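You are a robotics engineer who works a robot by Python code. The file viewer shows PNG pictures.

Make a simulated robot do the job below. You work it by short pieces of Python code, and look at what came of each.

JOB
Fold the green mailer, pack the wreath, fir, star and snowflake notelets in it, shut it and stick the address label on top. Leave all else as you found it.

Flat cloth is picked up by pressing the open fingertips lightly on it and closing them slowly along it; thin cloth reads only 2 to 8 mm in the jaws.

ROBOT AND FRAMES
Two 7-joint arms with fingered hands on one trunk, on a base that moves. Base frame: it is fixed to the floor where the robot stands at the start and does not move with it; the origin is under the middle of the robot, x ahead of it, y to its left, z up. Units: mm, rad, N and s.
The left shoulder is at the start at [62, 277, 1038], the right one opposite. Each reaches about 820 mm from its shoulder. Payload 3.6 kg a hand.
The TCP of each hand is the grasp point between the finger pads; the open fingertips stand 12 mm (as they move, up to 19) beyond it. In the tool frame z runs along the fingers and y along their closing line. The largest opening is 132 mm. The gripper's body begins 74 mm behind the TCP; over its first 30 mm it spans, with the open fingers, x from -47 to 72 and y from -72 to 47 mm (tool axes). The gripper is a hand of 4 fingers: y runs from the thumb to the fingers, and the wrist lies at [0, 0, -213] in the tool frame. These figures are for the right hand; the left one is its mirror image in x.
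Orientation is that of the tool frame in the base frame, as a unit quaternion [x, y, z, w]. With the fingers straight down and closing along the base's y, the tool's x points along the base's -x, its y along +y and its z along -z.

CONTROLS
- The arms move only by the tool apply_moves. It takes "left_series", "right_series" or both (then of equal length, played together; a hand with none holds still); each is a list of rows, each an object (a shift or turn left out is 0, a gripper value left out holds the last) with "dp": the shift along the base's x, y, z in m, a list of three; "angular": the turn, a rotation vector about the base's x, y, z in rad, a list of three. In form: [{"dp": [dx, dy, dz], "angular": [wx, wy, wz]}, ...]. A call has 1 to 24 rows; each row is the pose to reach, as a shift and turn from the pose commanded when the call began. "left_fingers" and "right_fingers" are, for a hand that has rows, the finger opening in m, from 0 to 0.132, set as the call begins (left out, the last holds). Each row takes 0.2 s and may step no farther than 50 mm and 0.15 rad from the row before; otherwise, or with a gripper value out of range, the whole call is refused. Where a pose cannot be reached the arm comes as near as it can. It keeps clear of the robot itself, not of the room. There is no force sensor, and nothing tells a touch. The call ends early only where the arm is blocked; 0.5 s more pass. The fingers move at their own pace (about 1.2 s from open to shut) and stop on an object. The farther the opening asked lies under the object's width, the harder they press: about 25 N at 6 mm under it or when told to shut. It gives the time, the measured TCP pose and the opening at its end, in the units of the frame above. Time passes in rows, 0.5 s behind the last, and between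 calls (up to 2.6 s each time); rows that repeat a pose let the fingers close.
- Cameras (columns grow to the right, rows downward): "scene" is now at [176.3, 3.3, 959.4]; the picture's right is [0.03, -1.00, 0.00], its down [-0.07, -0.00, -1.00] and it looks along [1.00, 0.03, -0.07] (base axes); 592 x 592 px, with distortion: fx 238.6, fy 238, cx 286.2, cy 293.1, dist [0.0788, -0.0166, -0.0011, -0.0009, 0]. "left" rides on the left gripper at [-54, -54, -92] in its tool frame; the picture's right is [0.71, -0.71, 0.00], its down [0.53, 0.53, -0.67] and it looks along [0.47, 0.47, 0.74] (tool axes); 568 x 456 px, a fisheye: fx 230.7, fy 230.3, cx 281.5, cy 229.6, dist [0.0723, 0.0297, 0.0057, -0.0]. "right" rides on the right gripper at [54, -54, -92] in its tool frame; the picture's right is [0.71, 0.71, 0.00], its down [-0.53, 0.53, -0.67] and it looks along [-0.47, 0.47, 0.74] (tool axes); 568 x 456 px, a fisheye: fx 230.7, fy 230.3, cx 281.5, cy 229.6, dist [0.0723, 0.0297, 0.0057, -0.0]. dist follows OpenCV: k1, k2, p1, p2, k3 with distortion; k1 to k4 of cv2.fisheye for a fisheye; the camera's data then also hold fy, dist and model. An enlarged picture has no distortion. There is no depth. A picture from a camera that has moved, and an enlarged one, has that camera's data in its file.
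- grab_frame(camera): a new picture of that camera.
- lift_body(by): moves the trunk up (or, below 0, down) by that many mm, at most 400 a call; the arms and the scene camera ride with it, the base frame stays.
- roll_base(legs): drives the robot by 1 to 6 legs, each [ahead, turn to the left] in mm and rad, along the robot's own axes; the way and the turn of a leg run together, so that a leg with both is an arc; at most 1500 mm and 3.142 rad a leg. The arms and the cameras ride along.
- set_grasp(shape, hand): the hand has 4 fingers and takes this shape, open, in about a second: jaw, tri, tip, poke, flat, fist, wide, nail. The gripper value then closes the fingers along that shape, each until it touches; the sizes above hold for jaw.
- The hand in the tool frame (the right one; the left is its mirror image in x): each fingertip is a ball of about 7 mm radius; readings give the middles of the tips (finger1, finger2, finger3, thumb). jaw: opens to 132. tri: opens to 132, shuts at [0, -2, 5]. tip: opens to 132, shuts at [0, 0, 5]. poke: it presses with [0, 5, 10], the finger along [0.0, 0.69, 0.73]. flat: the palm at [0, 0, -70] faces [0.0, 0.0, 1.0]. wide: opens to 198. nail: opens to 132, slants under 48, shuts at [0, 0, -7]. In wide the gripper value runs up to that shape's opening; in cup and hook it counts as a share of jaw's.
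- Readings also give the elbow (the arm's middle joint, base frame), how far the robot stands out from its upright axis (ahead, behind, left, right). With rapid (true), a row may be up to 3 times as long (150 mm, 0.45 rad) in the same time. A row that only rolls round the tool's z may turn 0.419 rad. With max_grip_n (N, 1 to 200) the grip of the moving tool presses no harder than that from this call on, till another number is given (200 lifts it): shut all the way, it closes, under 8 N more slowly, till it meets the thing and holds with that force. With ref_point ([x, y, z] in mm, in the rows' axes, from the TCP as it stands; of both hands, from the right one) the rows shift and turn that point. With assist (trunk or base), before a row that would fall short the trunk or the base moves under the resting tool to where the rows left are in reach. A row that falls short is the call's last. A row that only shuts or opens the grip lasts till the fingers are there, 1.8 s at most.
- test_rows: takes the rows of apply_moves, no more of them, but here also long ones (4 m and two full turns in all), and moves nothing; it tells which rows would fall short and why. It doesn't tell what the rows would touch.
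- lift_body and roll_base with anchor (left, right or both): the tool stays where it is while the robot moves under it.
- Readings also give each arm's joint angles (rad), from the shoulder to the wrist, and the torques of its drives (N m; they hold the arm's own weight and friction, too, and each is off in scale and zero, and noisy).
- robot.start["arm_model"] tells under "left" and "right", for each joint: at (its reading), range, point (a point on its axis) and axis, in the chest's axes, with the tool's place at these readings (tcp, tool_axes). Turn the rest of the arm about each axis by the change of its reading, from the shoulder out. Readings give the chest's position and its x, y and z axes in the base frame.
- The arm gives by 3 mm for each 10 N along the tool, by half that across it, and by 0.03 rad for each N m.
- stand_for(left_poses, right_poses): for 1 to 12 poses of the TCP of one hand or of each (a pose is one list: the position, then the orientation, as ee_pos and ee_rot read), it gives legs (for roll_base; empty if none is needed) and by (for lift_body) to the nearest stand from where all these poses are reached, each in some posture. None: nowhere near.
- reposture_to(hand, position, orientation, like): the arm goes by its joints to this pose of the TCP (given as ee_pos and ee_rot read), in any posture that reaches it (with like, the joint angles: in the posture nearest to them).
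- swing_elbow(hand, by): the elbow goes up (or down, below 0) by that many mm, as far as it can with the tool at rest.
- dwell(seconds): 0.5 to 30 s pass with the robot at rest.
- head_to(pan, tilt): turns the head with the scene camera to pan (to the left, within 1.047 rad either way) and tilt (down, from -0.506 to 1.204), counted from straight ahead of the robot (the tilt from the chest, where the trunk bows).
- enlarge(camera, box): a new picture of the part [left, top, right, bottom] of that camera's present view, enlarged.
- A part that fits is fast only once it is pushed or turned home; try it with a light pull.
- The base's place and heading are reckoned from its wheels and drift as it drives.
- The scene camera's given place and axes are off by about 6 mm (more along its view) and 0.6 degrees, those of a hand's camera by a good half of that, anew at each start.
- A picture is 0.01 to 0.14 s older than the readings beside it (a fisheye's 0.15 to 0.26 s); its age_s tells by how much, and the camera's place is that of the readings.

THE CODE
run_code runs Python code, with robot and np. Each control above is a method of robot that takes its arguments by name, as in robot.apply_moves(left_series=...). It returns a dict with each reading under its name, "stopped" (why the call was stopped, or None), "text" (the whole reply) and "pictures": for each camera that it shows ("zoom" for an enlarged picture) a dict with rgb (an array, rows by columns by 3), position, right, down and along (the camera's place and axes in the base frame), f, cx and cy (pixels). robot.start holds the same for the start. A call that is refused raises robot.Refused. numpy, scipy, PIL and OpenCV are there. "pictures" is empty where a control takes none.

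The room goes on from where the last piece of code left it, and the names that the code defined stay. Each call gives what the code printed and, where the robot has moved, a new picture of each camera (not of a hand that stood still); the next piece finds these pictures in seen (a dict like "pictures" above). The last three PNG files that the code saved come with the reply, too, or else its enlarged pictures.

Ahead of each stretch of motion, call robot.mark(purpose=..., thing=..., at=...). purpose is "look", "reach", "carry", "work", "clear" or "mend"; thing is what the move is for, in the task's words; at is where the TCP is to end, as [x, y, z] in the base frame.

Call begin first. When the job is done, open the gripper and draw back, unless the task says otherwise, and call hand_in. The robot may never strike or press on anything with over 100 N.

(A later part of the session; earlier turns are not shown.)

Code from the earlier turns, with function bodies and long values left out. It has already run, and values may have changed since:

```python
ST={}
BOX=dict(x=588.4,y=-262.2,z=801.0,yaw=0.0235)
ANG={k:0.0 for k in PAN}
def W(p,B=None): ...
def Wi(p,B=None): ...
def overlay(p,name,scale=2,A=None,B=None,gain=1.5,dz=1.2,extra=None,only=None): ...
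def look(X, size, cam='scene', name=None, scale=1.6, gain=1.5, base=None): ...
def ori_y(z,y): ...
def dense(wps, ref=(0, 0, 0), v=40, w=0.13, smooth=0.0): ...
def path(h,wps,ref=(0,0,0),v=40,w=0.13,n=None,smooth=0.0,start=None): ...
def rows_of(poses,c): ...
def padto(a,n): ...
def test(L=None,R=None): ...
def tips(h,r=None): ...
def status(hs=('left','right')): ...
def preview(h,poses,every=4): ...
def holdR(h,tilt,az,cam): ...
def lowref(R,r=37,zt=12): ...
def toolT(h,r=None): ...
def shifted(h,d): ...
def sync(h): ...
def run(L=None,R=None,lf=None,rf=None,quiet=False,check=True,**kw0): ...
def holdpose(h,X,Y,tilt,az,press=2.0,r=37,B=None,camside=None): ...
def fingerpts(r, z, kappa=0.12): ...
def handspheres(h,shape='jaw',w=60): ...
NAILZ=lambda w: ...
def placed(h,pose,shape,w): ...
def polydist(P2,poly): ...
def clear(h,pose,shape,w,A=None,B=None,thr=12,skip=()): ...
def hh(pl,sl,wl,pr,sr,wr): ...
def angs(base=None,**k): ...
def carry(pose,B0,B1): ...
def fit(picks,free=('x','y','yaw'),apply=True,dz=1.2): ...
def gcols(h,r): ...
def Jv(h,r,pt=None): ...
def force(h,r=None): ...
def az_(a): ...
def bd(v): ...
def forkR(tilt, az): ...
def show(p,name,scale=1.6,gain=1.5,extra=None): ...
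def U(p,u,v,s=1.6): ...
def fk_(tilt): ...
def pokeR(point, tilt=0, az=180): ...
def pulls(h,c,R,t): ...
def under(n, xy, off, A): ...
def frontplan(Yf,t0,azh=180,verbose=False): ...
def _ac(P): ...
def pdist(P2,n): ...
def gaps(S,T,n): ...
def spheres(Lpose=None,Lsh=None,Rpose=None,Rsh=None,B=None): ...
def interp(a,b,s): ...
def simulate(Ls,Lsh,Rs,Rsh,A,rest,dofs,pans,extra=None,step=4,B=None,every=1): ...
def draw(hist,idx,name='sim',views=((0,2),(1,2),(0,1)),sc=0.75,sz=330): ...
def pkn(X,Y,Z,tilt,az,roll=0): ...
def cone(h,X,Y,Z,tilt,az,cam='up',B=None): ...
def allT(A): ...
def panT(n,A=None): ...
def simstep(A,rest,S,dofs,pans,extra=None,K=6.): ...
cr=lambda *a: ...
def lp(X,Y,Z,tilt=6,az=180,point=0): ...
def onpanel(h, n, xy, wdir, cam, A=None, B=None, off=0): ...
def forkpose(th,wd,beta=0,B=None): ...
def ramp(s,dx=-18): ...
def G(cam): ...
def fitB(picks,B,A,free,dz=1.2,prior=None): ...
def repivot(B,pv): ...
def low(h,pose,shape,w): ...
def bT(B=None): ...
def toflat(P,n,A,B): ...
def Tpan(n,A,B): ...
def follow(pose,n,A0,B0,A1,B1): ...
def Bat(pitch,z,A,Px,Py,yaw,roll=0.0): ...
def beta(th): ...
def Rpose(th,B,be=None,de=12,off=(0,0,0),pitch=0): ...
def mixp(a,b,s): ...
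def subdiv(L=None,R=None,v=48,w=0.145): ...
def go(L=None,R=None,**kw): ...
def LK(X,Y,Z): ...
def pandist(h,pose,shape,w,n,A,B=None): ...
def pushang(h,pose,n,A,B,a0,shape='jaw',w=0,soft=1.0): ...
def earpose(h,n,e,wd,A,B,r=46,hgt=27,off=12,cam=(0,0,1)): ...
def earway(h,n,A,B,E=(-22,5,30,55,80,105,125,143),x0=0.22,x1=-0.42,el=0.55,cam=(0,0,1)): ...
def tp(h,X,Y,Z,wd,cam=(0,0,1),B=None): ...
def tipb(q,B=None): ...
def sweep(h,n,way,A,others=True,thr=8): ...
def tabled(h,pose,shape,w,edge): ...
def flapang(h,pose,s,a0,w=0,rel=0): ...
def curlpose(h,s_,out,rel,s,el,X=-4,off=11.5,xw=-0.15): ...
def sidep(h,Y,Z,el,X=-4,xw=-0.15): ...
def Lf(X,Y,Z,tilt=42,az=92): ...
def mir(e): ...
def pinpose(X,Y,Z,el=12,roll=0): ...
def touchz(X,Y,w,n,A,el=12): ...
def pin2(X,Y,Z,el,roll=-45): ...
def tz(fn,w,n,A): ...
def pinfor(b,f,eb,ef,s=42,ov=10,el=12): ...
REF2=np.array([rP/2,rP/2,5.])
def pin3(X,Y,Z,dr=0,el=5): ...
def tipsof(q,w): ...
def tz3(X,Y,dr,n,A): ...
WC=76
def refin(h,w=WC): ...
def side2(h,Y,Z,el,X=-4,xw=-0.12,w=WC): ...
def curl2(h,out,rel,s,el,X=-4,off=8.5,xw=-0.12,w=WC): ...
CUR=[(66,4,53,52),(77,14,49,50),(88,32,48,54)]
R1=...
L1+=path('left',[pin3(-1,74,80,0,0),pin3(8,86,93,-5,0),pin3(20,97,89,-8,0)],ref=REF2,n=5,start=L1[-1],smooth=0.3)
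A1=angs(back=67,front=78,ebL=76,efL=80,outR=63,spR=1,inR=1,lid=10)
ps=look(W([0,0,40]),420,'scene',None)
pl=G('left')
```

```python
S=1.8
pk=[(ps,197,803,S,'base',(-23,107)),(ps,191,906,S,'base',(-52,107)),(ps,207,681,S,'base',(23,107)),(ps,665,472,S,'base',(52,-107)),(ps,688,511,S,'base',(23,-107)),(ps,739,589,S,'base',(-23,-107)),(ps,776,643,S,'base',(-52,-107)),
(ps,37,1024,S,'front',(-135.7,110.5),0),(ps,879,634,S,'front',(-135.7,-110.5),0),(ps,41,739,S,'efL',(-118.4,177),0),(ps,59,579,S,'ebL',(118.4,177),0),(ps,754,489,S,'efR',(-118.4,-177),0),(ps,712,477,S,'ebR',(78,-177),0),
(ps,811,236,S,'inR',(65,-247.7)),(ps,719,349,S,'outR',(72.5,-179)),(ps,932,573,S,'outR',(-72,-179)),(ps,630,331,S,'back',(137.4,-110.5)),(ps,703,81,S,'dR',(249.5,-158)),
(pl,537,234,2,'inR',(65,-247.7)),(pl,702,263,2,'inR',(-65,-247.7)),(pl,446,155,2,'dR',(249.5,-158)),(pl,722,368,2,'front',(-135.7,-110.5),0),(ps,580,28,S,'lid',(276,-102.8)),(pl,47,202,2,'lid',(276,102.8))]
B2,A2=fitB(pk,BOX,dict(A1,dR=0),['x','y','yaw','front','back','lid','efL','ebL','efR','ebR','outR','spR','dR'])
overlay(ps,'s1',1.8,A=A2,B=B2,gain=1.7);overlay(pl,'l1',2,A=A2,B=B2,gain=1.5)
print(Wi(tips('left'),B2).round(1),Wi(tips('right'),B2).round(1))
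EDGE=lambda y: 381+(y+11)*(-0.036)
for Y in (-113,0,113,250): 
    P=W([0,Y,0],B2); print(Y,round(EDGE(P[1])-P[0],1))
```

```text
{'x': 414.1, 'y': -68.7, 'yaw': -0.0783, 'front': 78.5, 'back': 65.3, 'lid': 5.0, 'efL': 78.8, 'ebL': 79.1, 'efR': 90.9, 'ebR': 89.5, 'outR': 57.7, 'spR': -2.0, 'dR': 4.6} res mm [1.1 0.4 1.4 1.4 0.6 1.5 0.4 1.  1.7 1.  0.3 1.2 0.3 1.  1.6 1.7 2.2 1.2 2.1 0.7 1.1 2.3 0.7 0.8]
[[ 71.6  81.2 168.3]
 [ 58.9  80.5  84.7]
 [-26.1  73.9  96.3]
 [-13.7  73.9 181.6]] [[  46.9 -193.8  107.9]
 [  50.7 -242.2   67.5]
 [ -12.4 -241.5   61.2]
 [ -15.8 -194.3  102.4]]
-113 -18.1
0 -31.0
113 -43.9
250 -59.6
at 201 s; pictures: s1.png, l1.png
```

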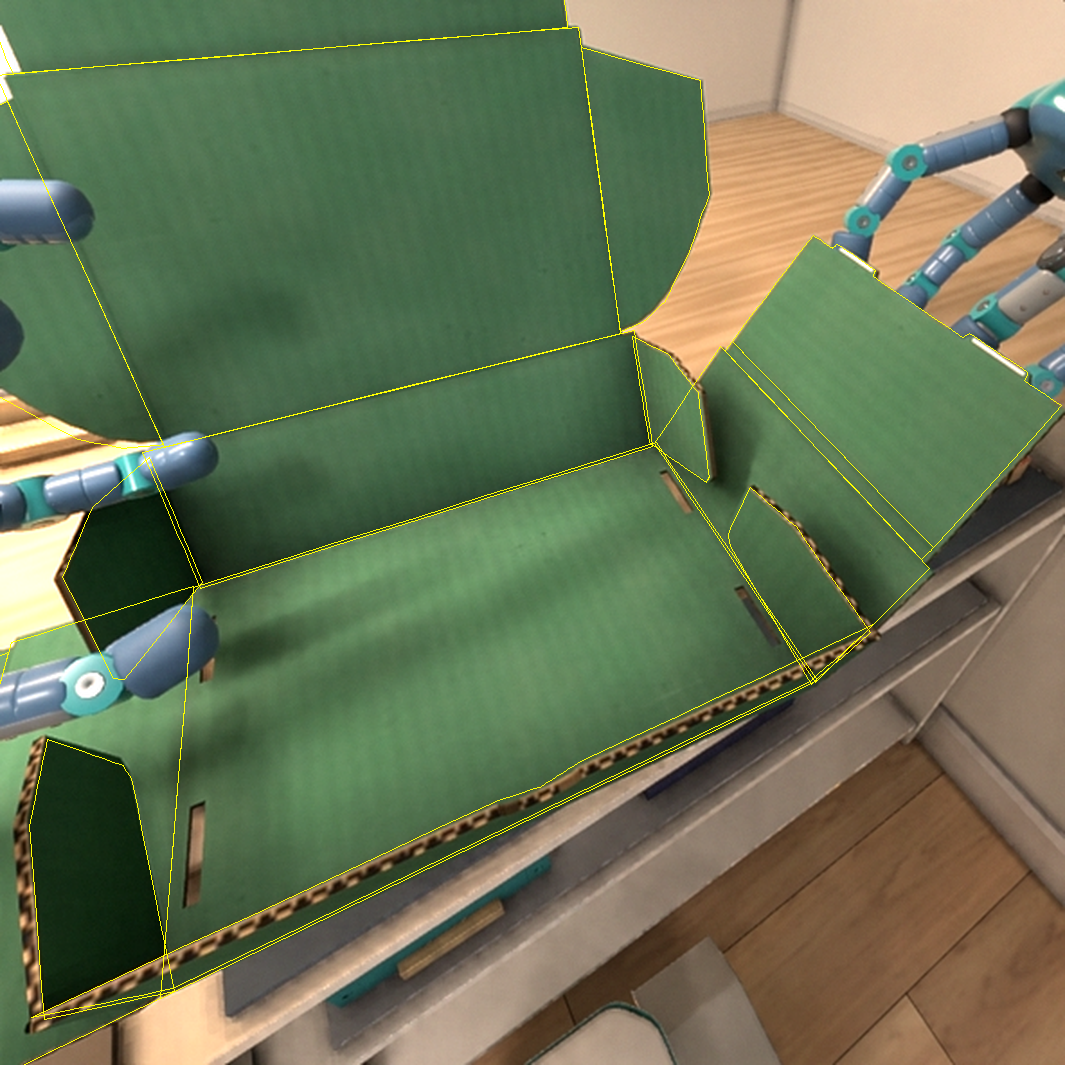

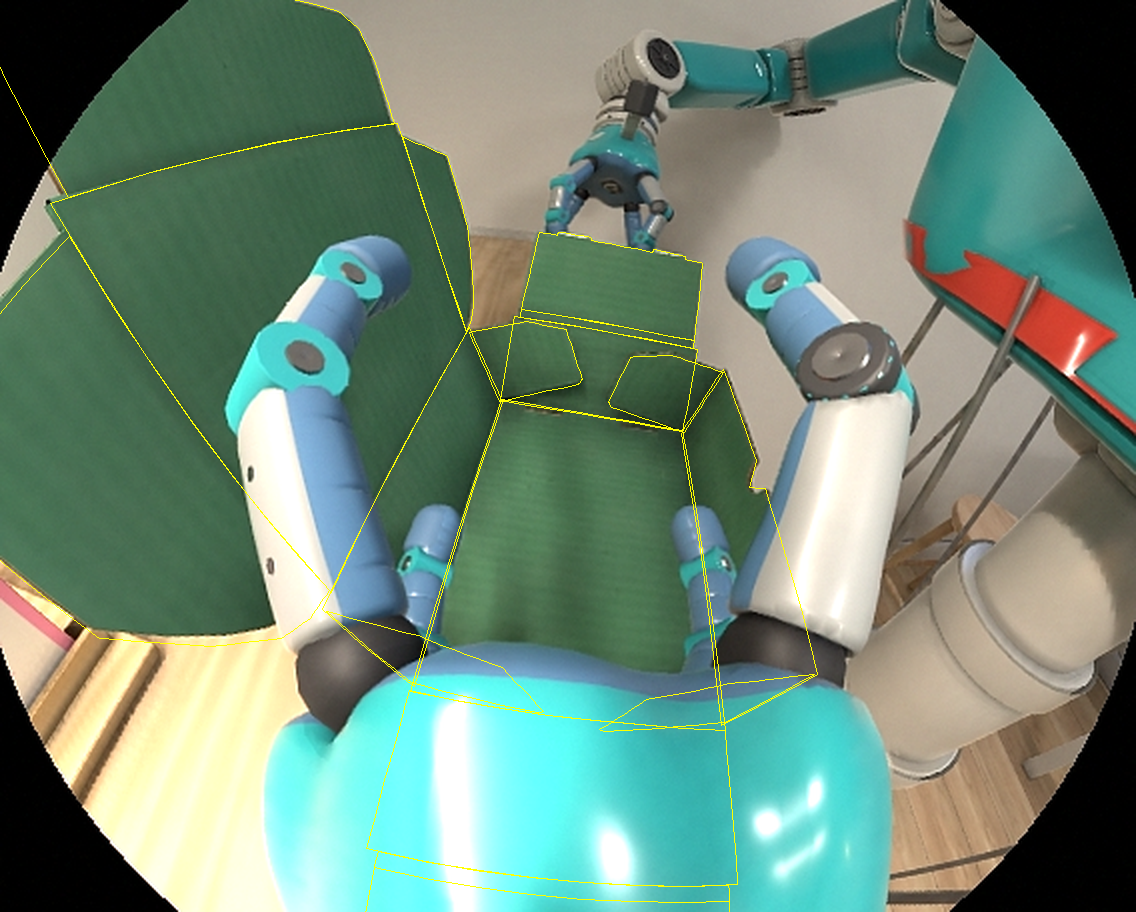

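```python
BOX.update(B2); ANG.update(A2); ANG.update(spR=2.5,inR=2.5)
robot.mark(purpose='work',thing='long walls of the mailer (pull upright by the left ears)',at=pin3(4,81,56,0,0)[0].tolist())
L1=path('left',[pin3(25,94,89,-8,0)],ref=REF2,n=2)
L1+=path('left',[pin3(26,94,81,-8,0),pin3(26,91,75,-8,0)],ref=REF2,n=2,start=L1[-1])
L1+=path('left',[pin3(9,90,70.5,-8,0),pin3(-7.5,90,65.5,-8,0)],ref=REF2,n=5,start=L1[-1])
L1+=path('left',[pin3(-6,89,61,-2,0),pin3(0,85,57.5,0,0),pin3(4,81,56,0,0)],ref=REF2,n=5,start=L1[-1])
r=go(L=L1)
print(force('left').round(1))
A1=angs(back=84,front=89,ebL=105,efL=98)
ps=look(W([0,0,40]),420,'scene',None); pl=G('left')
overlay(ps,'s1',1.8,A=A1,gain=1.7)
overlay(pl,'l1',2,A=A1,gain=1.5)
```

```text
14 rows: every row is in reach
left pos [423.3, 13.2, 912.4] err [-1.5 -3.5 12.3] rot err [-0.007, -0.008, -0.013] w 105.4 elbow [256.1, 443.5, 945.8] 
   q [0.363, 0.641, -0.853, 1.815, -0.846, 0.74, -2.428] tau [1.45, 8.18, -3.63, -6.1, -2.71, -0.58, 0.18] 
   tips tool [[-60.4, 0.8, 5.8], [-0.2, 56.4, 5.9], [54.9, -0.1, 6.1], [0.1, -61.2, 5.8]] 
   tips box [[45.6, 76.3, 153.9], [43.0, 75.7, 72.0], [-35.9, 76.6, 72.4], [-41.0, 77.4, 154.3]]
t 204.0 chest [107.7, 0.0, 1182.6] stopped None
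[-1.2  1.8 23.3]
at 204 s; pictures: scene, left, s1.png, l1.png
```

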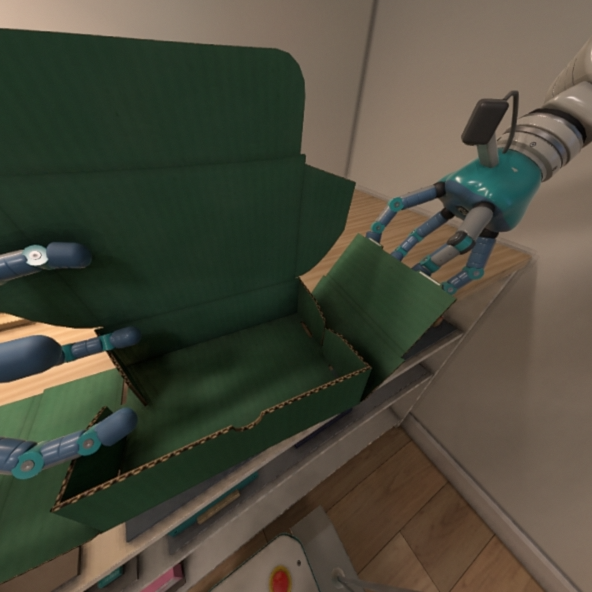

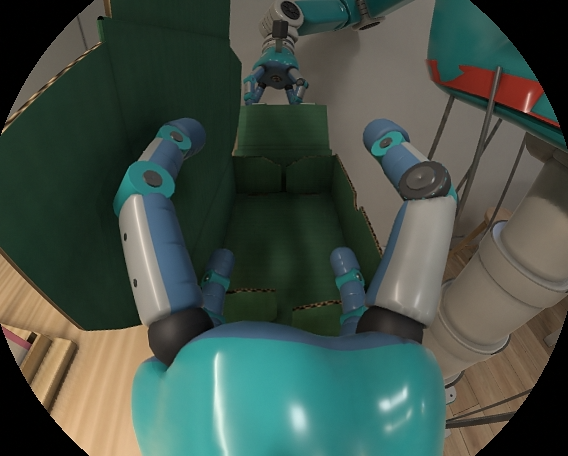

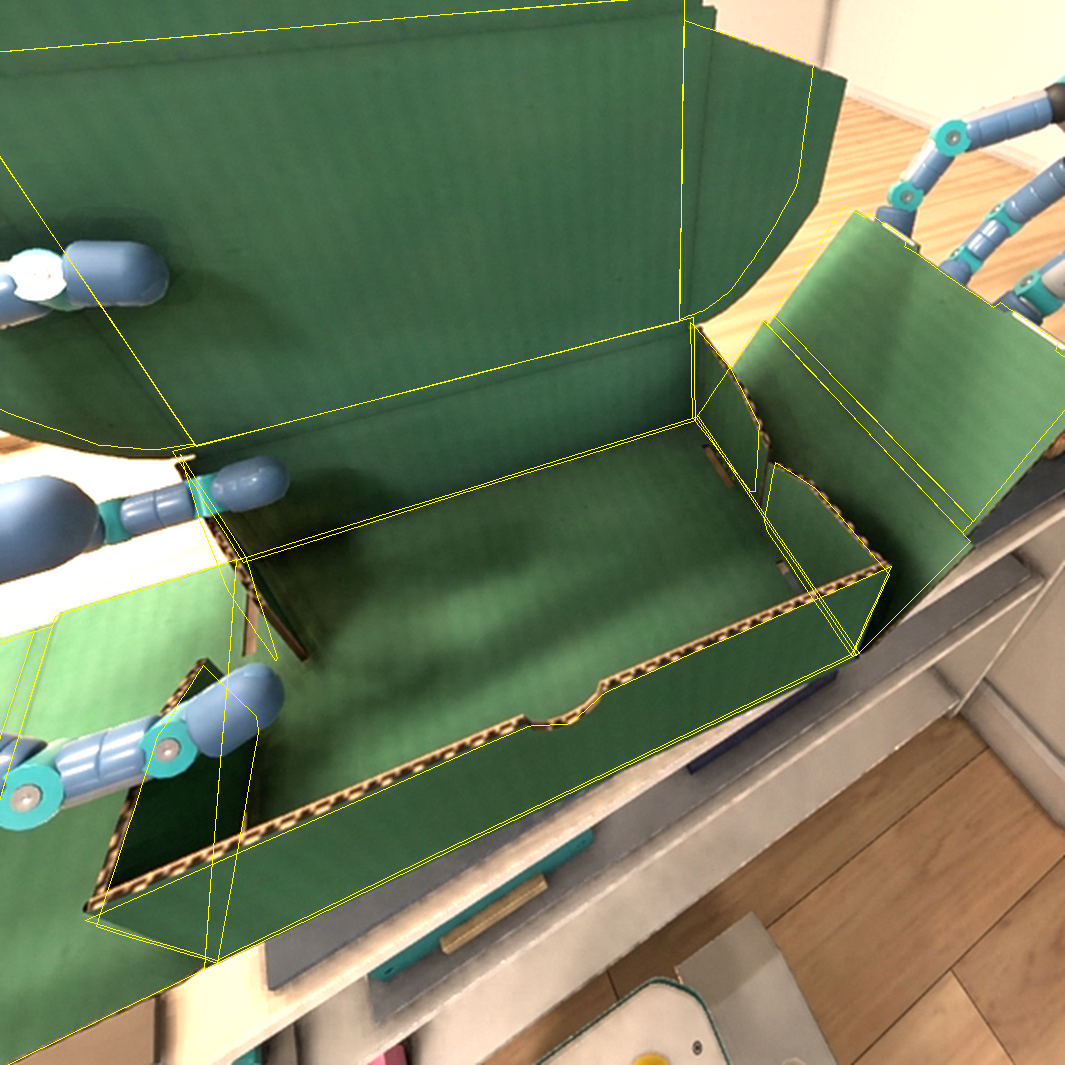

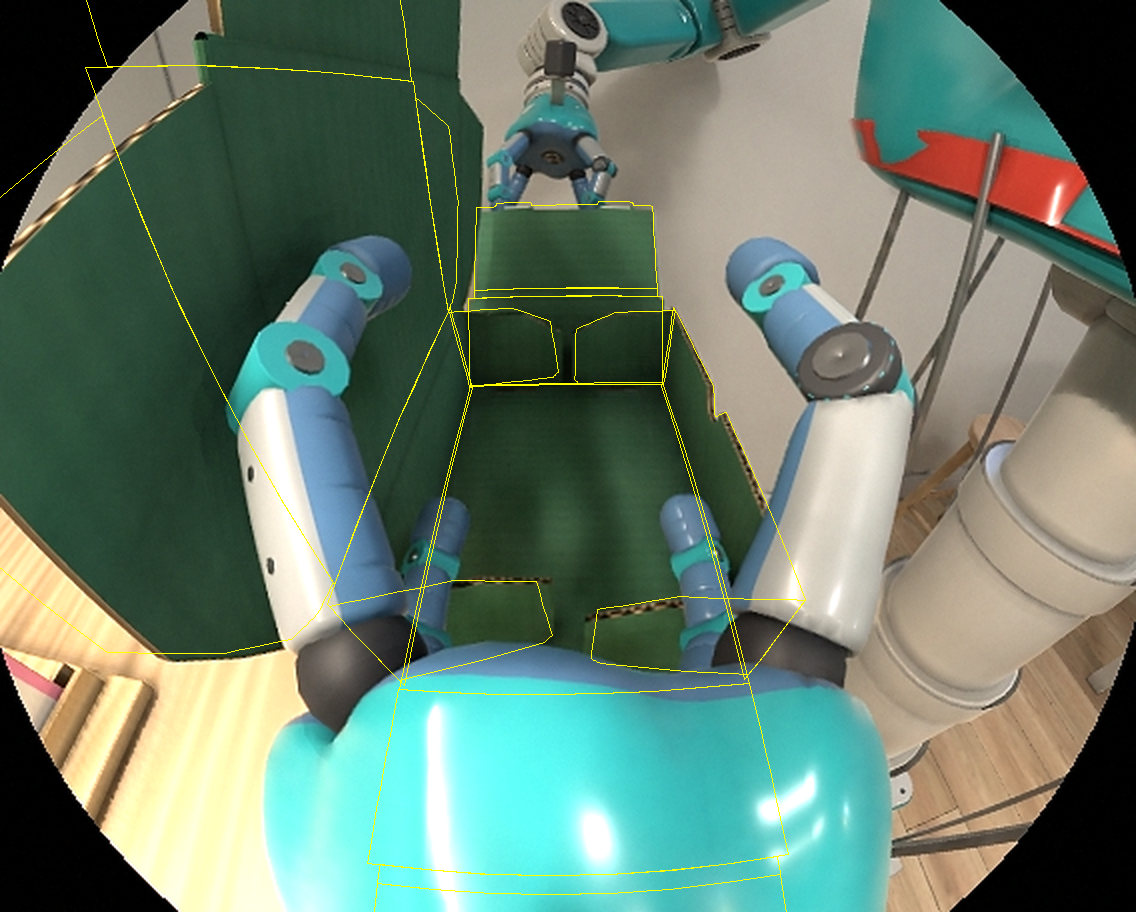

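```python
L1=path('left',[pin3(9,81,60,0,0)],ref=REF2,n=2)
r=go(L=L1,lf=119)
print(force('left').round(1))
A1=angs(back=84,front=90,ebL=110,efL=98,lid=8)
ps=look(W([0,0,40]),420,'scene',None); pl=G('left'); pr=G('right')
overlay(ps,'s1',1.8,A=A1,gain=1.7)
overlay(pl,'l1',2,A=A1,gain=1.5)
overlay(pr,'r1',2,A=A1,gain=1.5)
```

```text
2 rows: every row is in reach
left pos [427.9, 12.7, 916.6] err [-1.9 -3.6 12.5] rot err [-0.01, -0.017, -0.014] w 122.2 elbow [261.9, 439.9, 948.0] 
   q [0.379, 0.639, -0.848, 1.812, -0.843, 0.744, -2.419] tau [0.68, 9.12, -3.47, -7.07, -2.84, -0.68, 0.3] 
   tips tool [[-66.0, 0.3, 5.2], [0.6, 68.3, 5.8], [74.3, 0.7, 2.4], [-0.2, -67.0, 6.0]] 
   tips box [[53.4, 76.8, 162.9], [56.0, 75.4, 67.8], [-43.8, 80.1, 61.7], [-40.7, 77.3, 162.3]]
t 205.0 chest [107.5, -0.2, 1182.6] stopped None
[-2.1 -0.6 24.5]
at 205 s; pictures: scene, left, s1.png, l1.png, r1.png
```

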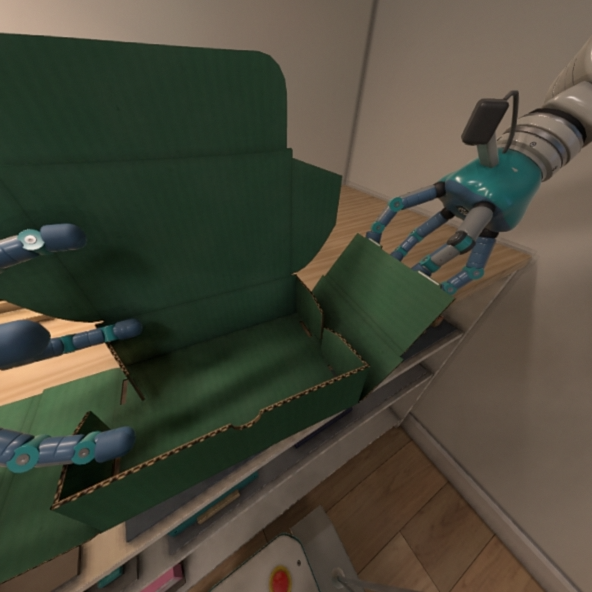

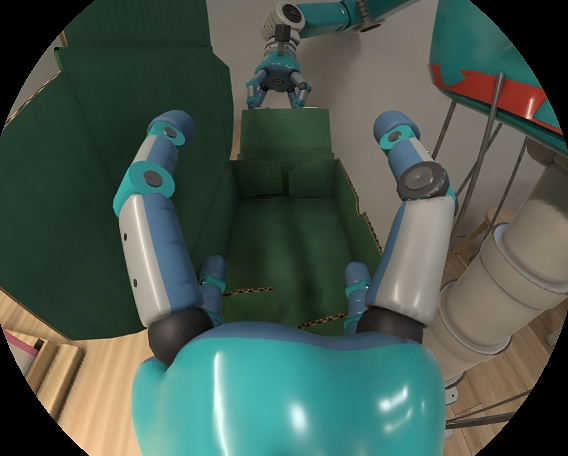

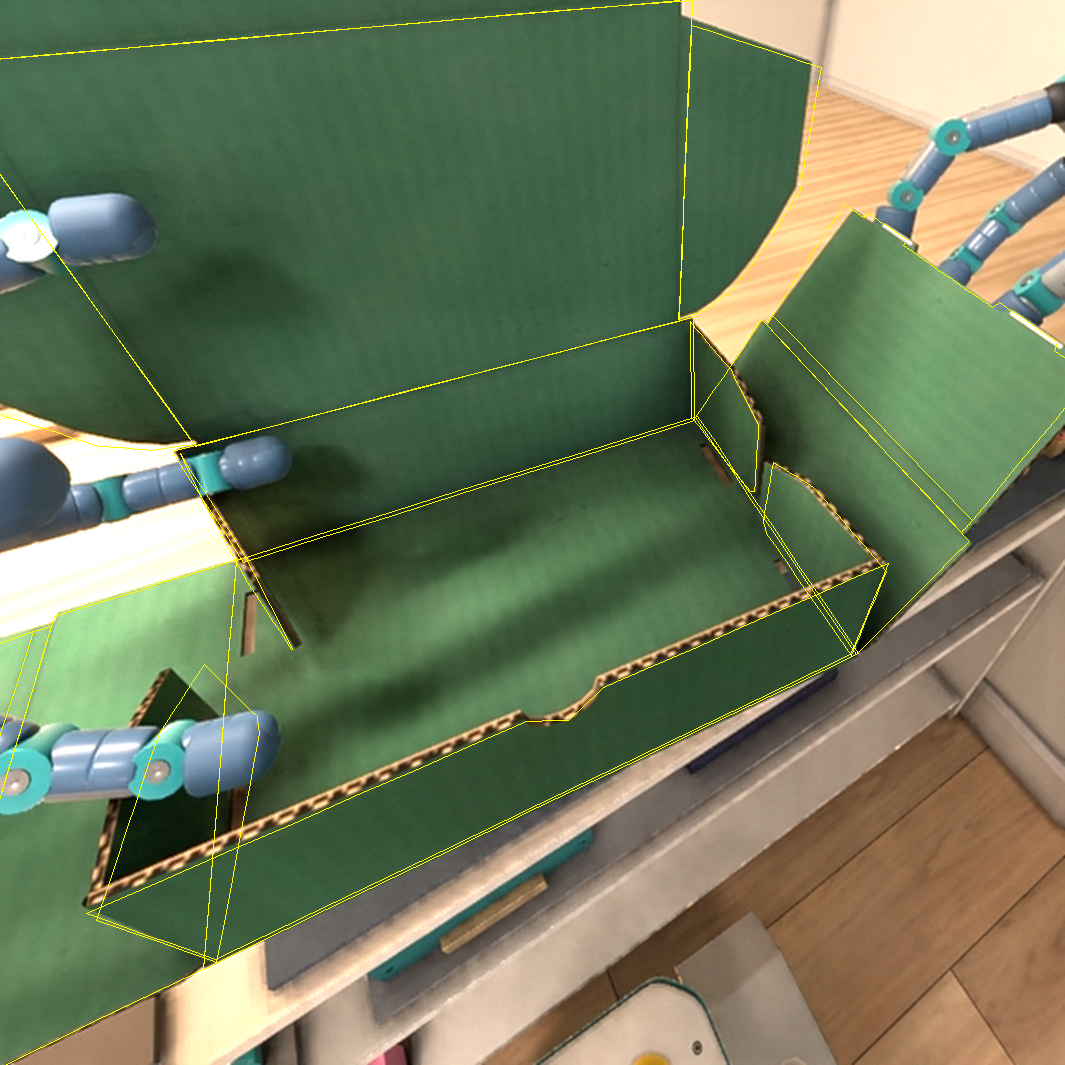

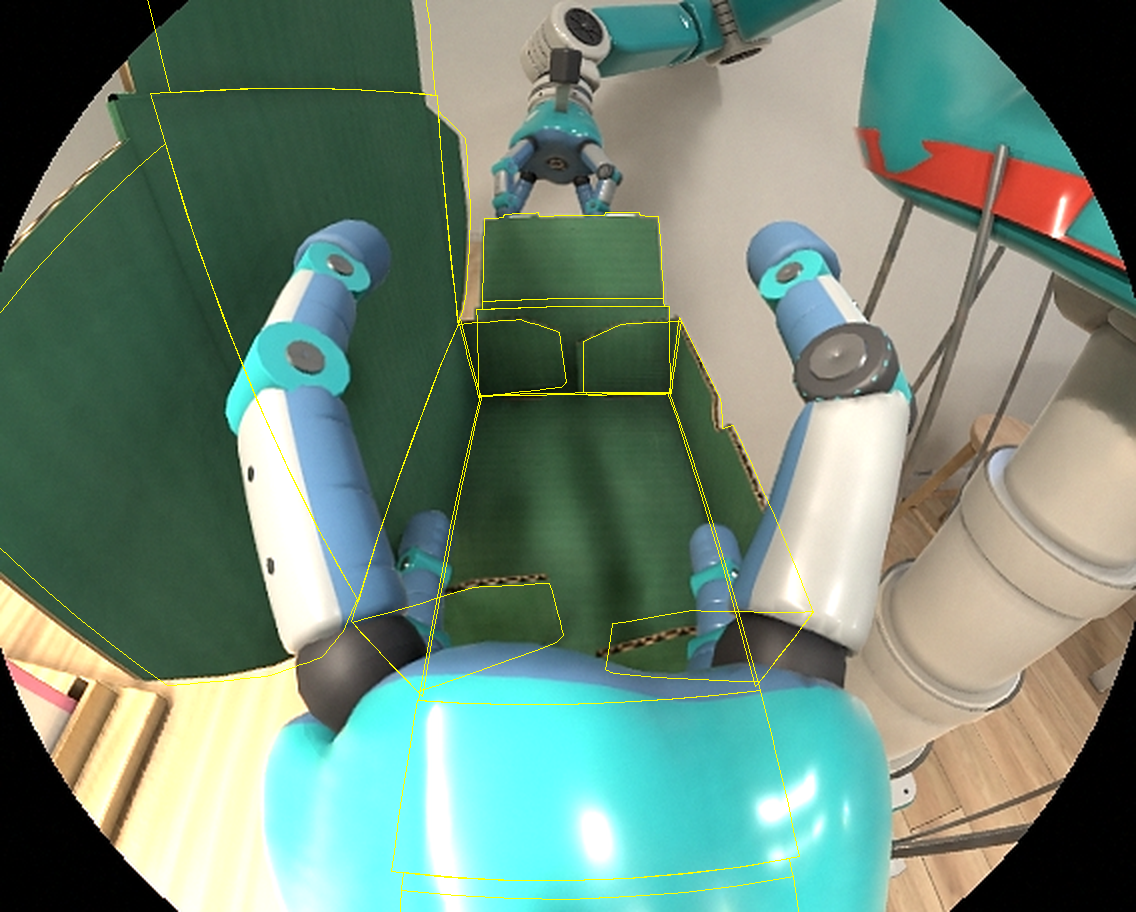

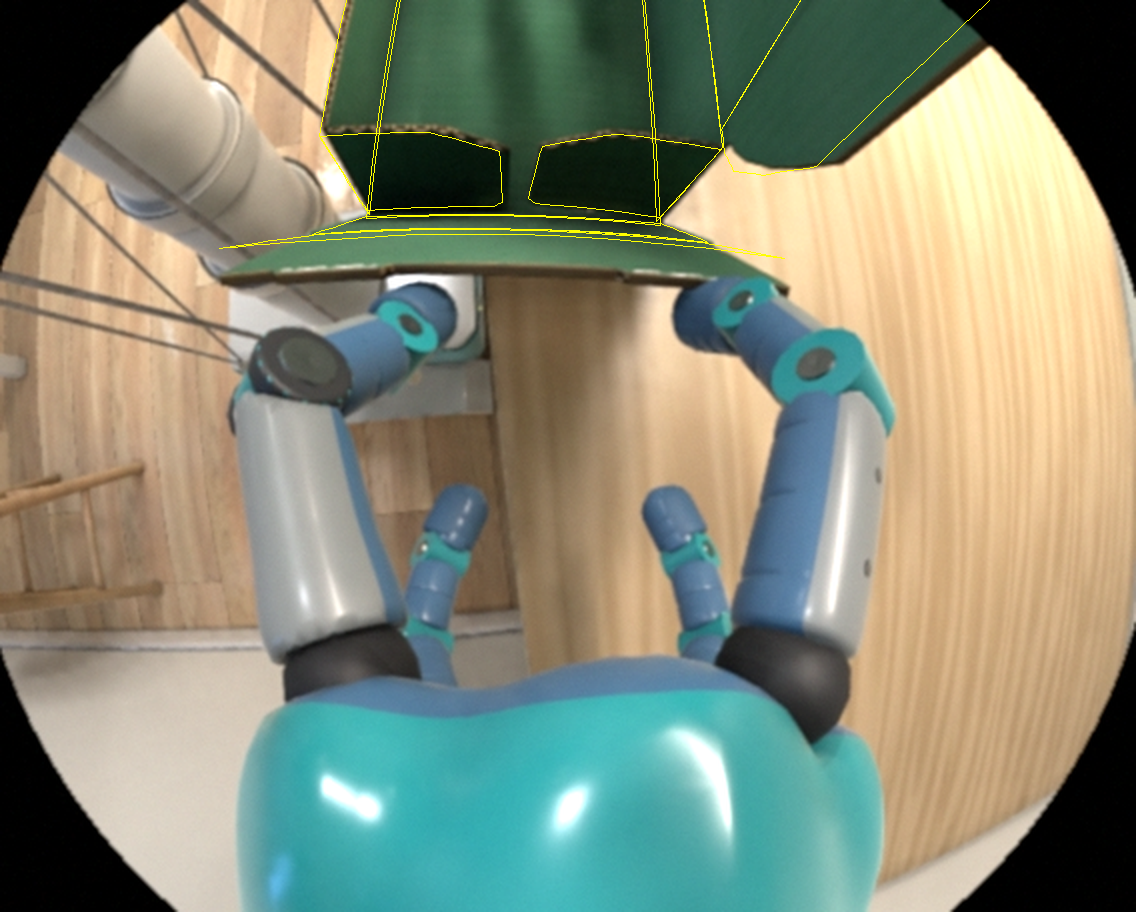

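```python
ANG.update(back=82.5,front=91,ebL=113,efL=88,lid=7,efR=90,ebR=89)
def rep(A1,cams='sl'):
    status(['left']); print(force('left').round(1),force('right').round(1))
    global ps,pl,pr
    if 's' in cams: ps=look(W([0,-30,50]),360,'scene',None); overlay(ps,'s1',1.8,A=A1,gain=1.8)
    if 'l' in cams: pl=G('left'); overlay(pl,'l1',2,A=A1,gain=1.6)
    if 'r' in cams: pr=G('right'); overlay(pr,'r1',2,A=A1,gain=1.6)
CUR=[(66,8,54,50),(75,15,50,50),(83,26,48,53)]
R1=path('right',[curl2('right',*e,X=x,xw=-0.06)[0] for e,x in zip(CUR,(10,5,3))],ref=refin('right'),v=14,smooth=0.4)
for i,q in enumerate(R1): print(i,Wi(q[0]+q[1]@refin('right')).round(),{k:v for k,v in clear('right',q,'jaw',WC,thr=12).items() if k[:2] in('li','dR','tu')})
robot.mark(purpose='work',thing='right side wall of the mailer',at=R1[-1][0].tolist())
r=go(R=R1)
rep(angs(outR=83,spR=13,inR=13))
```

```text
0 [  13. -183.  110.] {}
1 [  11. -172.  113.] {}
2 [   9. -160.  116.] {}
3 [   7. -149.  118.] {}
4 [   5. -137.  120.] {}
5 [   4. -125.  120.] {}
6 [   3. -113.  120.] {}
7 rows: every row is in reach
right pos [405.4, -208.7, 904.8] err [-0.3  1.  -0.7] rot err [-0.0, -0.001, -0.001] w 76.1 elbow [207.8, -568.4, 1079.7] 
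   q [0.272, 1.237, -0.562, 2.388, 1.398, -1.002, 1.836] tau [7.1, 9.33, 6.11, 0.57, 0.34, 0.54, -0.09] 
   tips tool [[45.0, 0.1, 5.0], [0.2, 44.5, 4.8], [-44.3, -0.7, 5.7], [0.5, -44.5, 4.5]] 
   tips box [[34.4, -113.1, 120.5], [34.1, -163.5, 82.7], [-29.2, -160.2, 79.2], [-28.5, -111.0, 117.9]]
t 207.6 chest [107.3, -0.1, 1182.6] stopped None
left pos [426.1, 11.7, 915.0] err [-3.7 -4.6 10.9] rot err [-0.011, -0.024, -0.013] w 120.0 elbow [258.3, 441.4, 946.5] 
   q [0.374, 0.637, -0.846, 1.812, -0.846, 0.745, -2.431] tau [1.97, 8.44, -1.72, -6.57, -2.13, -1.51, 0.64] 
   tips tool [[-66.0, 0.3, 5.2], [-0.6, 66.2, 6.1], [67.1, 0.7, 5.0], [-0.2, -66.1, 5.8]] 
   tips box [[51.3, 75.7, 161.7], [54.0, 74.0, 68.9], [-40.1, 76.3, 64.9], [-42.2, 76.3, 159.7]]
t 207.6 chest [107.3, -0.1, 1182.6] stopped None
[-5.8  0.7 20.5] [-1.4 -0.2 -2.6]
at 208 s; pictures: scene, right, s1.png, l1.png
```

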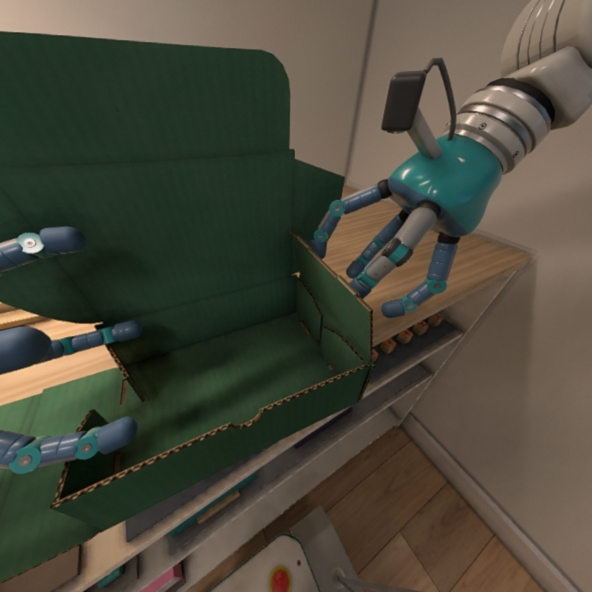

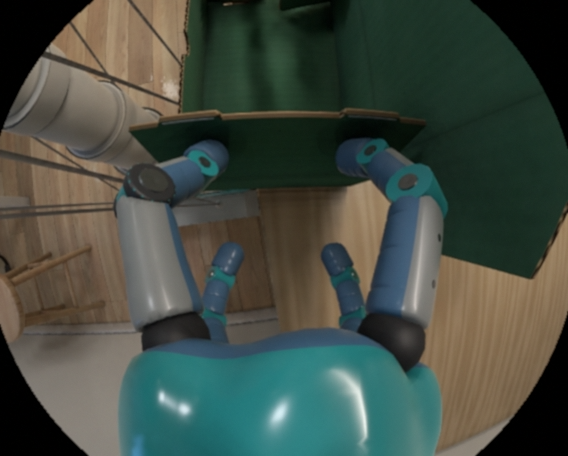

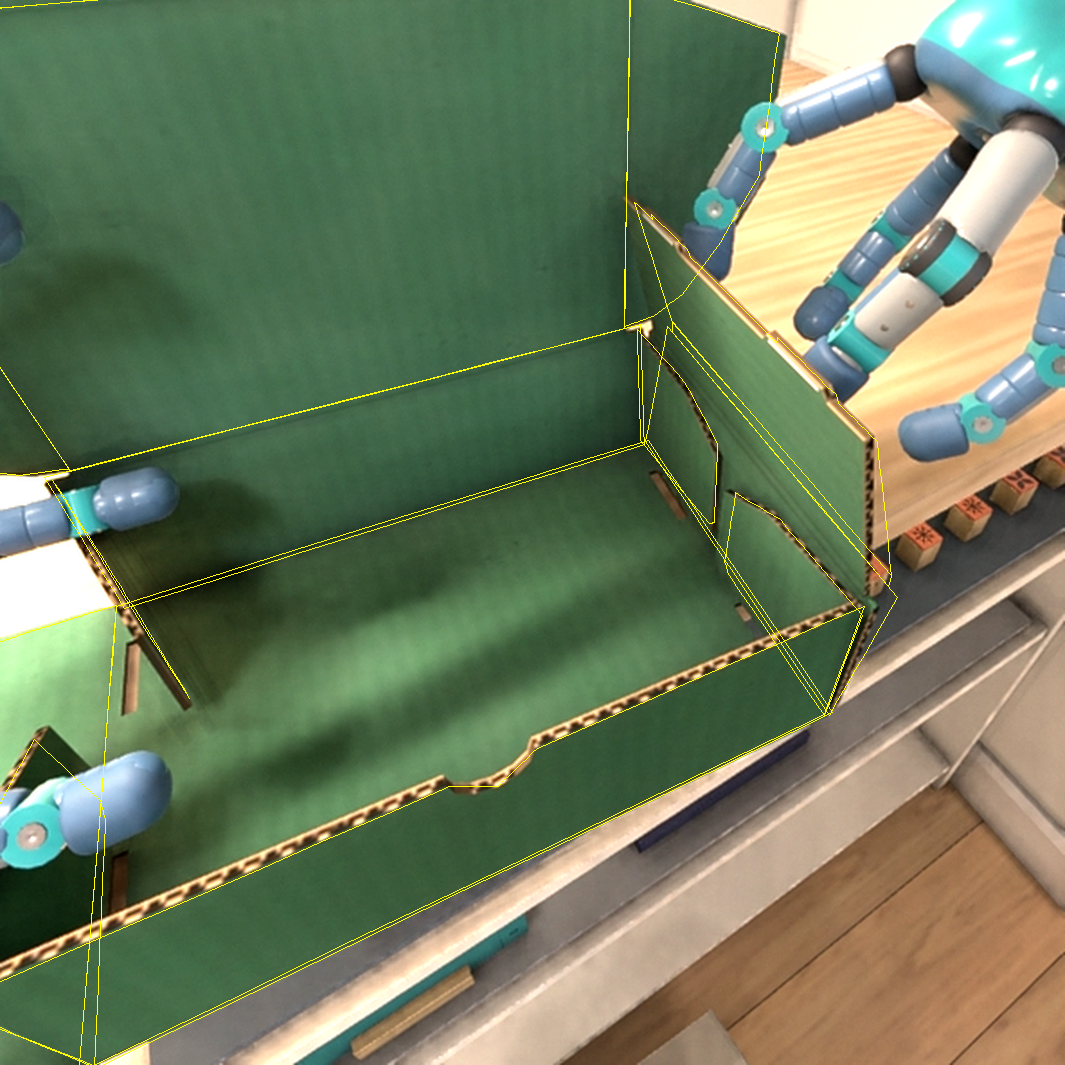

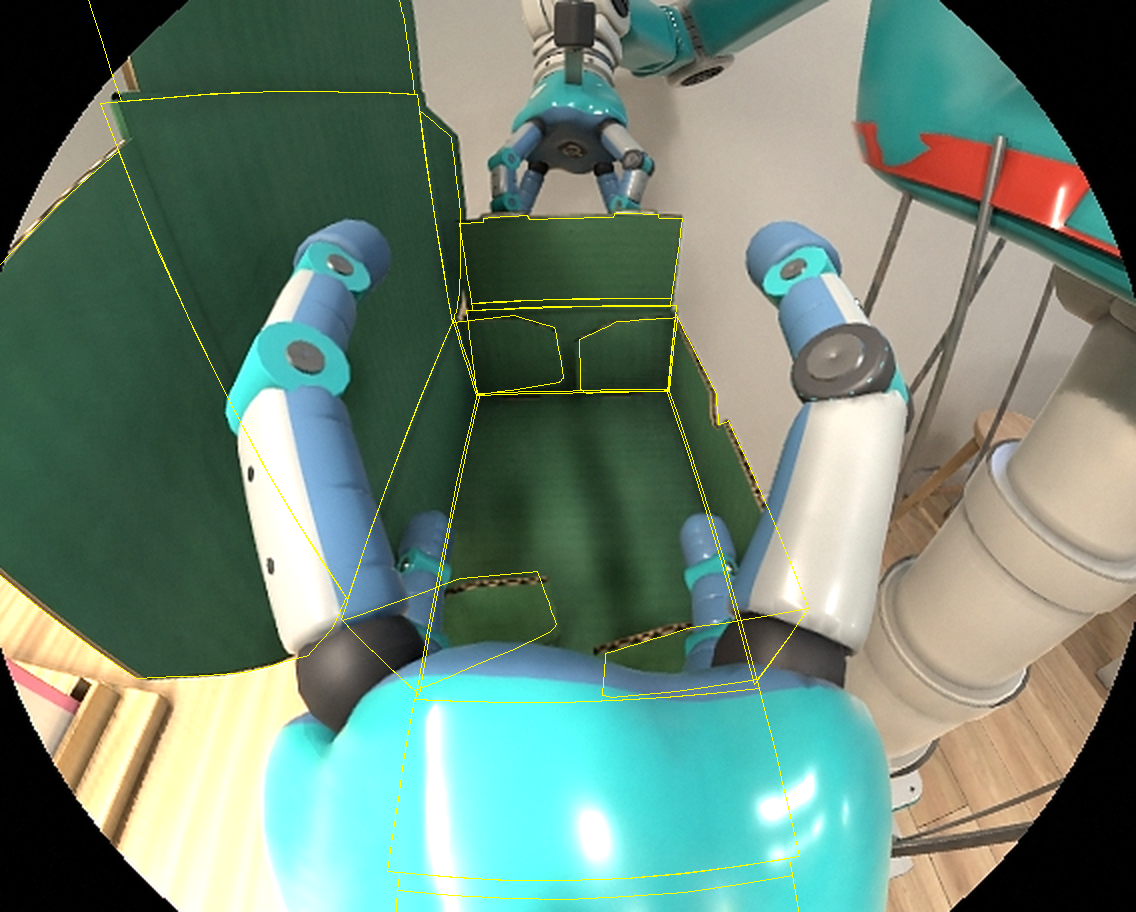

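```python
Lnow=(np.array(ST['r']['left_ee_pos']),ST['cmd_left'][1])
CUR=[(90.5,40,47,59),(91,60,46,69),(91,80,46,80),(91,100,46,88),(91,112,46,90)]
for e in CUR:
    q,A,P=curl2('right',*e,X=3,xw=-0.05); print(e,P.round(1),clear('right',q,'jaw',WC,A=A,thr=8),hh(Lnow,'jaw',119,q,'jaw',WC))
R1=path('right',[curl2('right',*e,X=3,xw=-0.05)[0] for e in CUR],ref=refin('right'),v=12,w=0.1,smooth=0.4)
robot.mark(purpose='work',thing='right inner wall of the mailer',at=R1[-1][0].tolist())
r=go(R=R1)
rep(angs(outR=91,spR=56,inR=56),'slr')
```

```text
(90.5, 40, 47, 59) [  3.  -86.3 112.9] {'inR:f1': 1.5, 'inR:th': -1.5} (153.7, 'f3', 'th')
(91, 60, 46, 69) [  3.  -72.6 100.9] {'inR:f1': 1.6, 'inR:th': -1.6} (128.7, 'th', 'cam')
(91, 80, 46, 80) [  3.  -63.8  86.1] {'outR:f3': 7.7, 'spR:f3': 7.7, 'inR:f1': 1.6, 'inR:th': -1.6} (94.1, 'th', 'cam')
(91, 100, 46, 88) [  3.  -60.4  69.3] {'efR:f3': 6.8, 'ebR:f2': 5.4, 'outR:f2': 4.0, 'outR:f3': 3.6, 'spR:f2': 4.0, 'spR:f3': 3.6, 'inR:f1': 1.5, 'inR:th': -1.5} (71.4, 'th', 'cam')
(91, 112, 46, 90) [  3.  -61.2  59.1] {'efR:f3': 5.8, 'ebR:f2': 5.0, 'outR:f2': 4.3, 'outR:f3': 4.3, 'spR:f2': 5.5, 'spR:f3': 6.3, 'inR:f1': 1.5, 'inR:th': -1.5} (67.5, 'th', 'cam')
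9 rows: every row is in reach
right pos [408.5, -161.4, 864.4] err [-1.1  0.2 -0.7] rot err [-0.0, -0.003, -0.002] w 76.3 elbow [358.2, -444.8, 1034.4] 
   q [0.792, 0.745, -1.044, 2.286, 1.019, -1.782, 2.379] tau [12.06, 4.15, 5.0, 0.65, 0.09, -0.16, -0.07] 
   tips tool [[45.0, 0.1, 5.0], [0.2, 44.5, 4.8], [-44.3, -0.7, 5.7], [0.5, -44.5, 4.5]] 
   tips box [[33.8, -61.2, 60.1], [33.4, -124.2, 60.3], [-29.9, -123.6, 56.0], [-29.1, -60.9, 57.3]]
t 209.9 chest [107.3, 0.0, 1182.6] stopped None
left pos [426.1, 11.7, 914.7] err [-3.7 -4.6 10.6] rot err [-0.012, -0.028, -0.017] w 120.1 elbow [255.7, 442.7, 946.7] 
   q [0.372, 0.637, -0.846, 1.812, -0.846, 0.747, -2.435] tau [2.18, 8.48, -1.63, -6.51, -1.97, -1.48, 0.72] 
   tips tool [[-66.0, 0.3, 5.2], [-0.6, 66.2, 6.1], [65.9, 0.2, 6.2], [-0.2, -66.1, 5.8]] 
   tips box [[51.1, 75.6, 161.5], [54.1, 73.8, 68.8], [-39.5, 75.2, 65.7], [-42.3, 76.6, 159.3]]
t 209.9 chest [107.3, 0.0, 1182.6] stopped None
[-5.8  0.  19.8] [-0.7  0.8  1.9]
at 210 s; pictures: scene, right, s1.png, l1.png, r1.png
```

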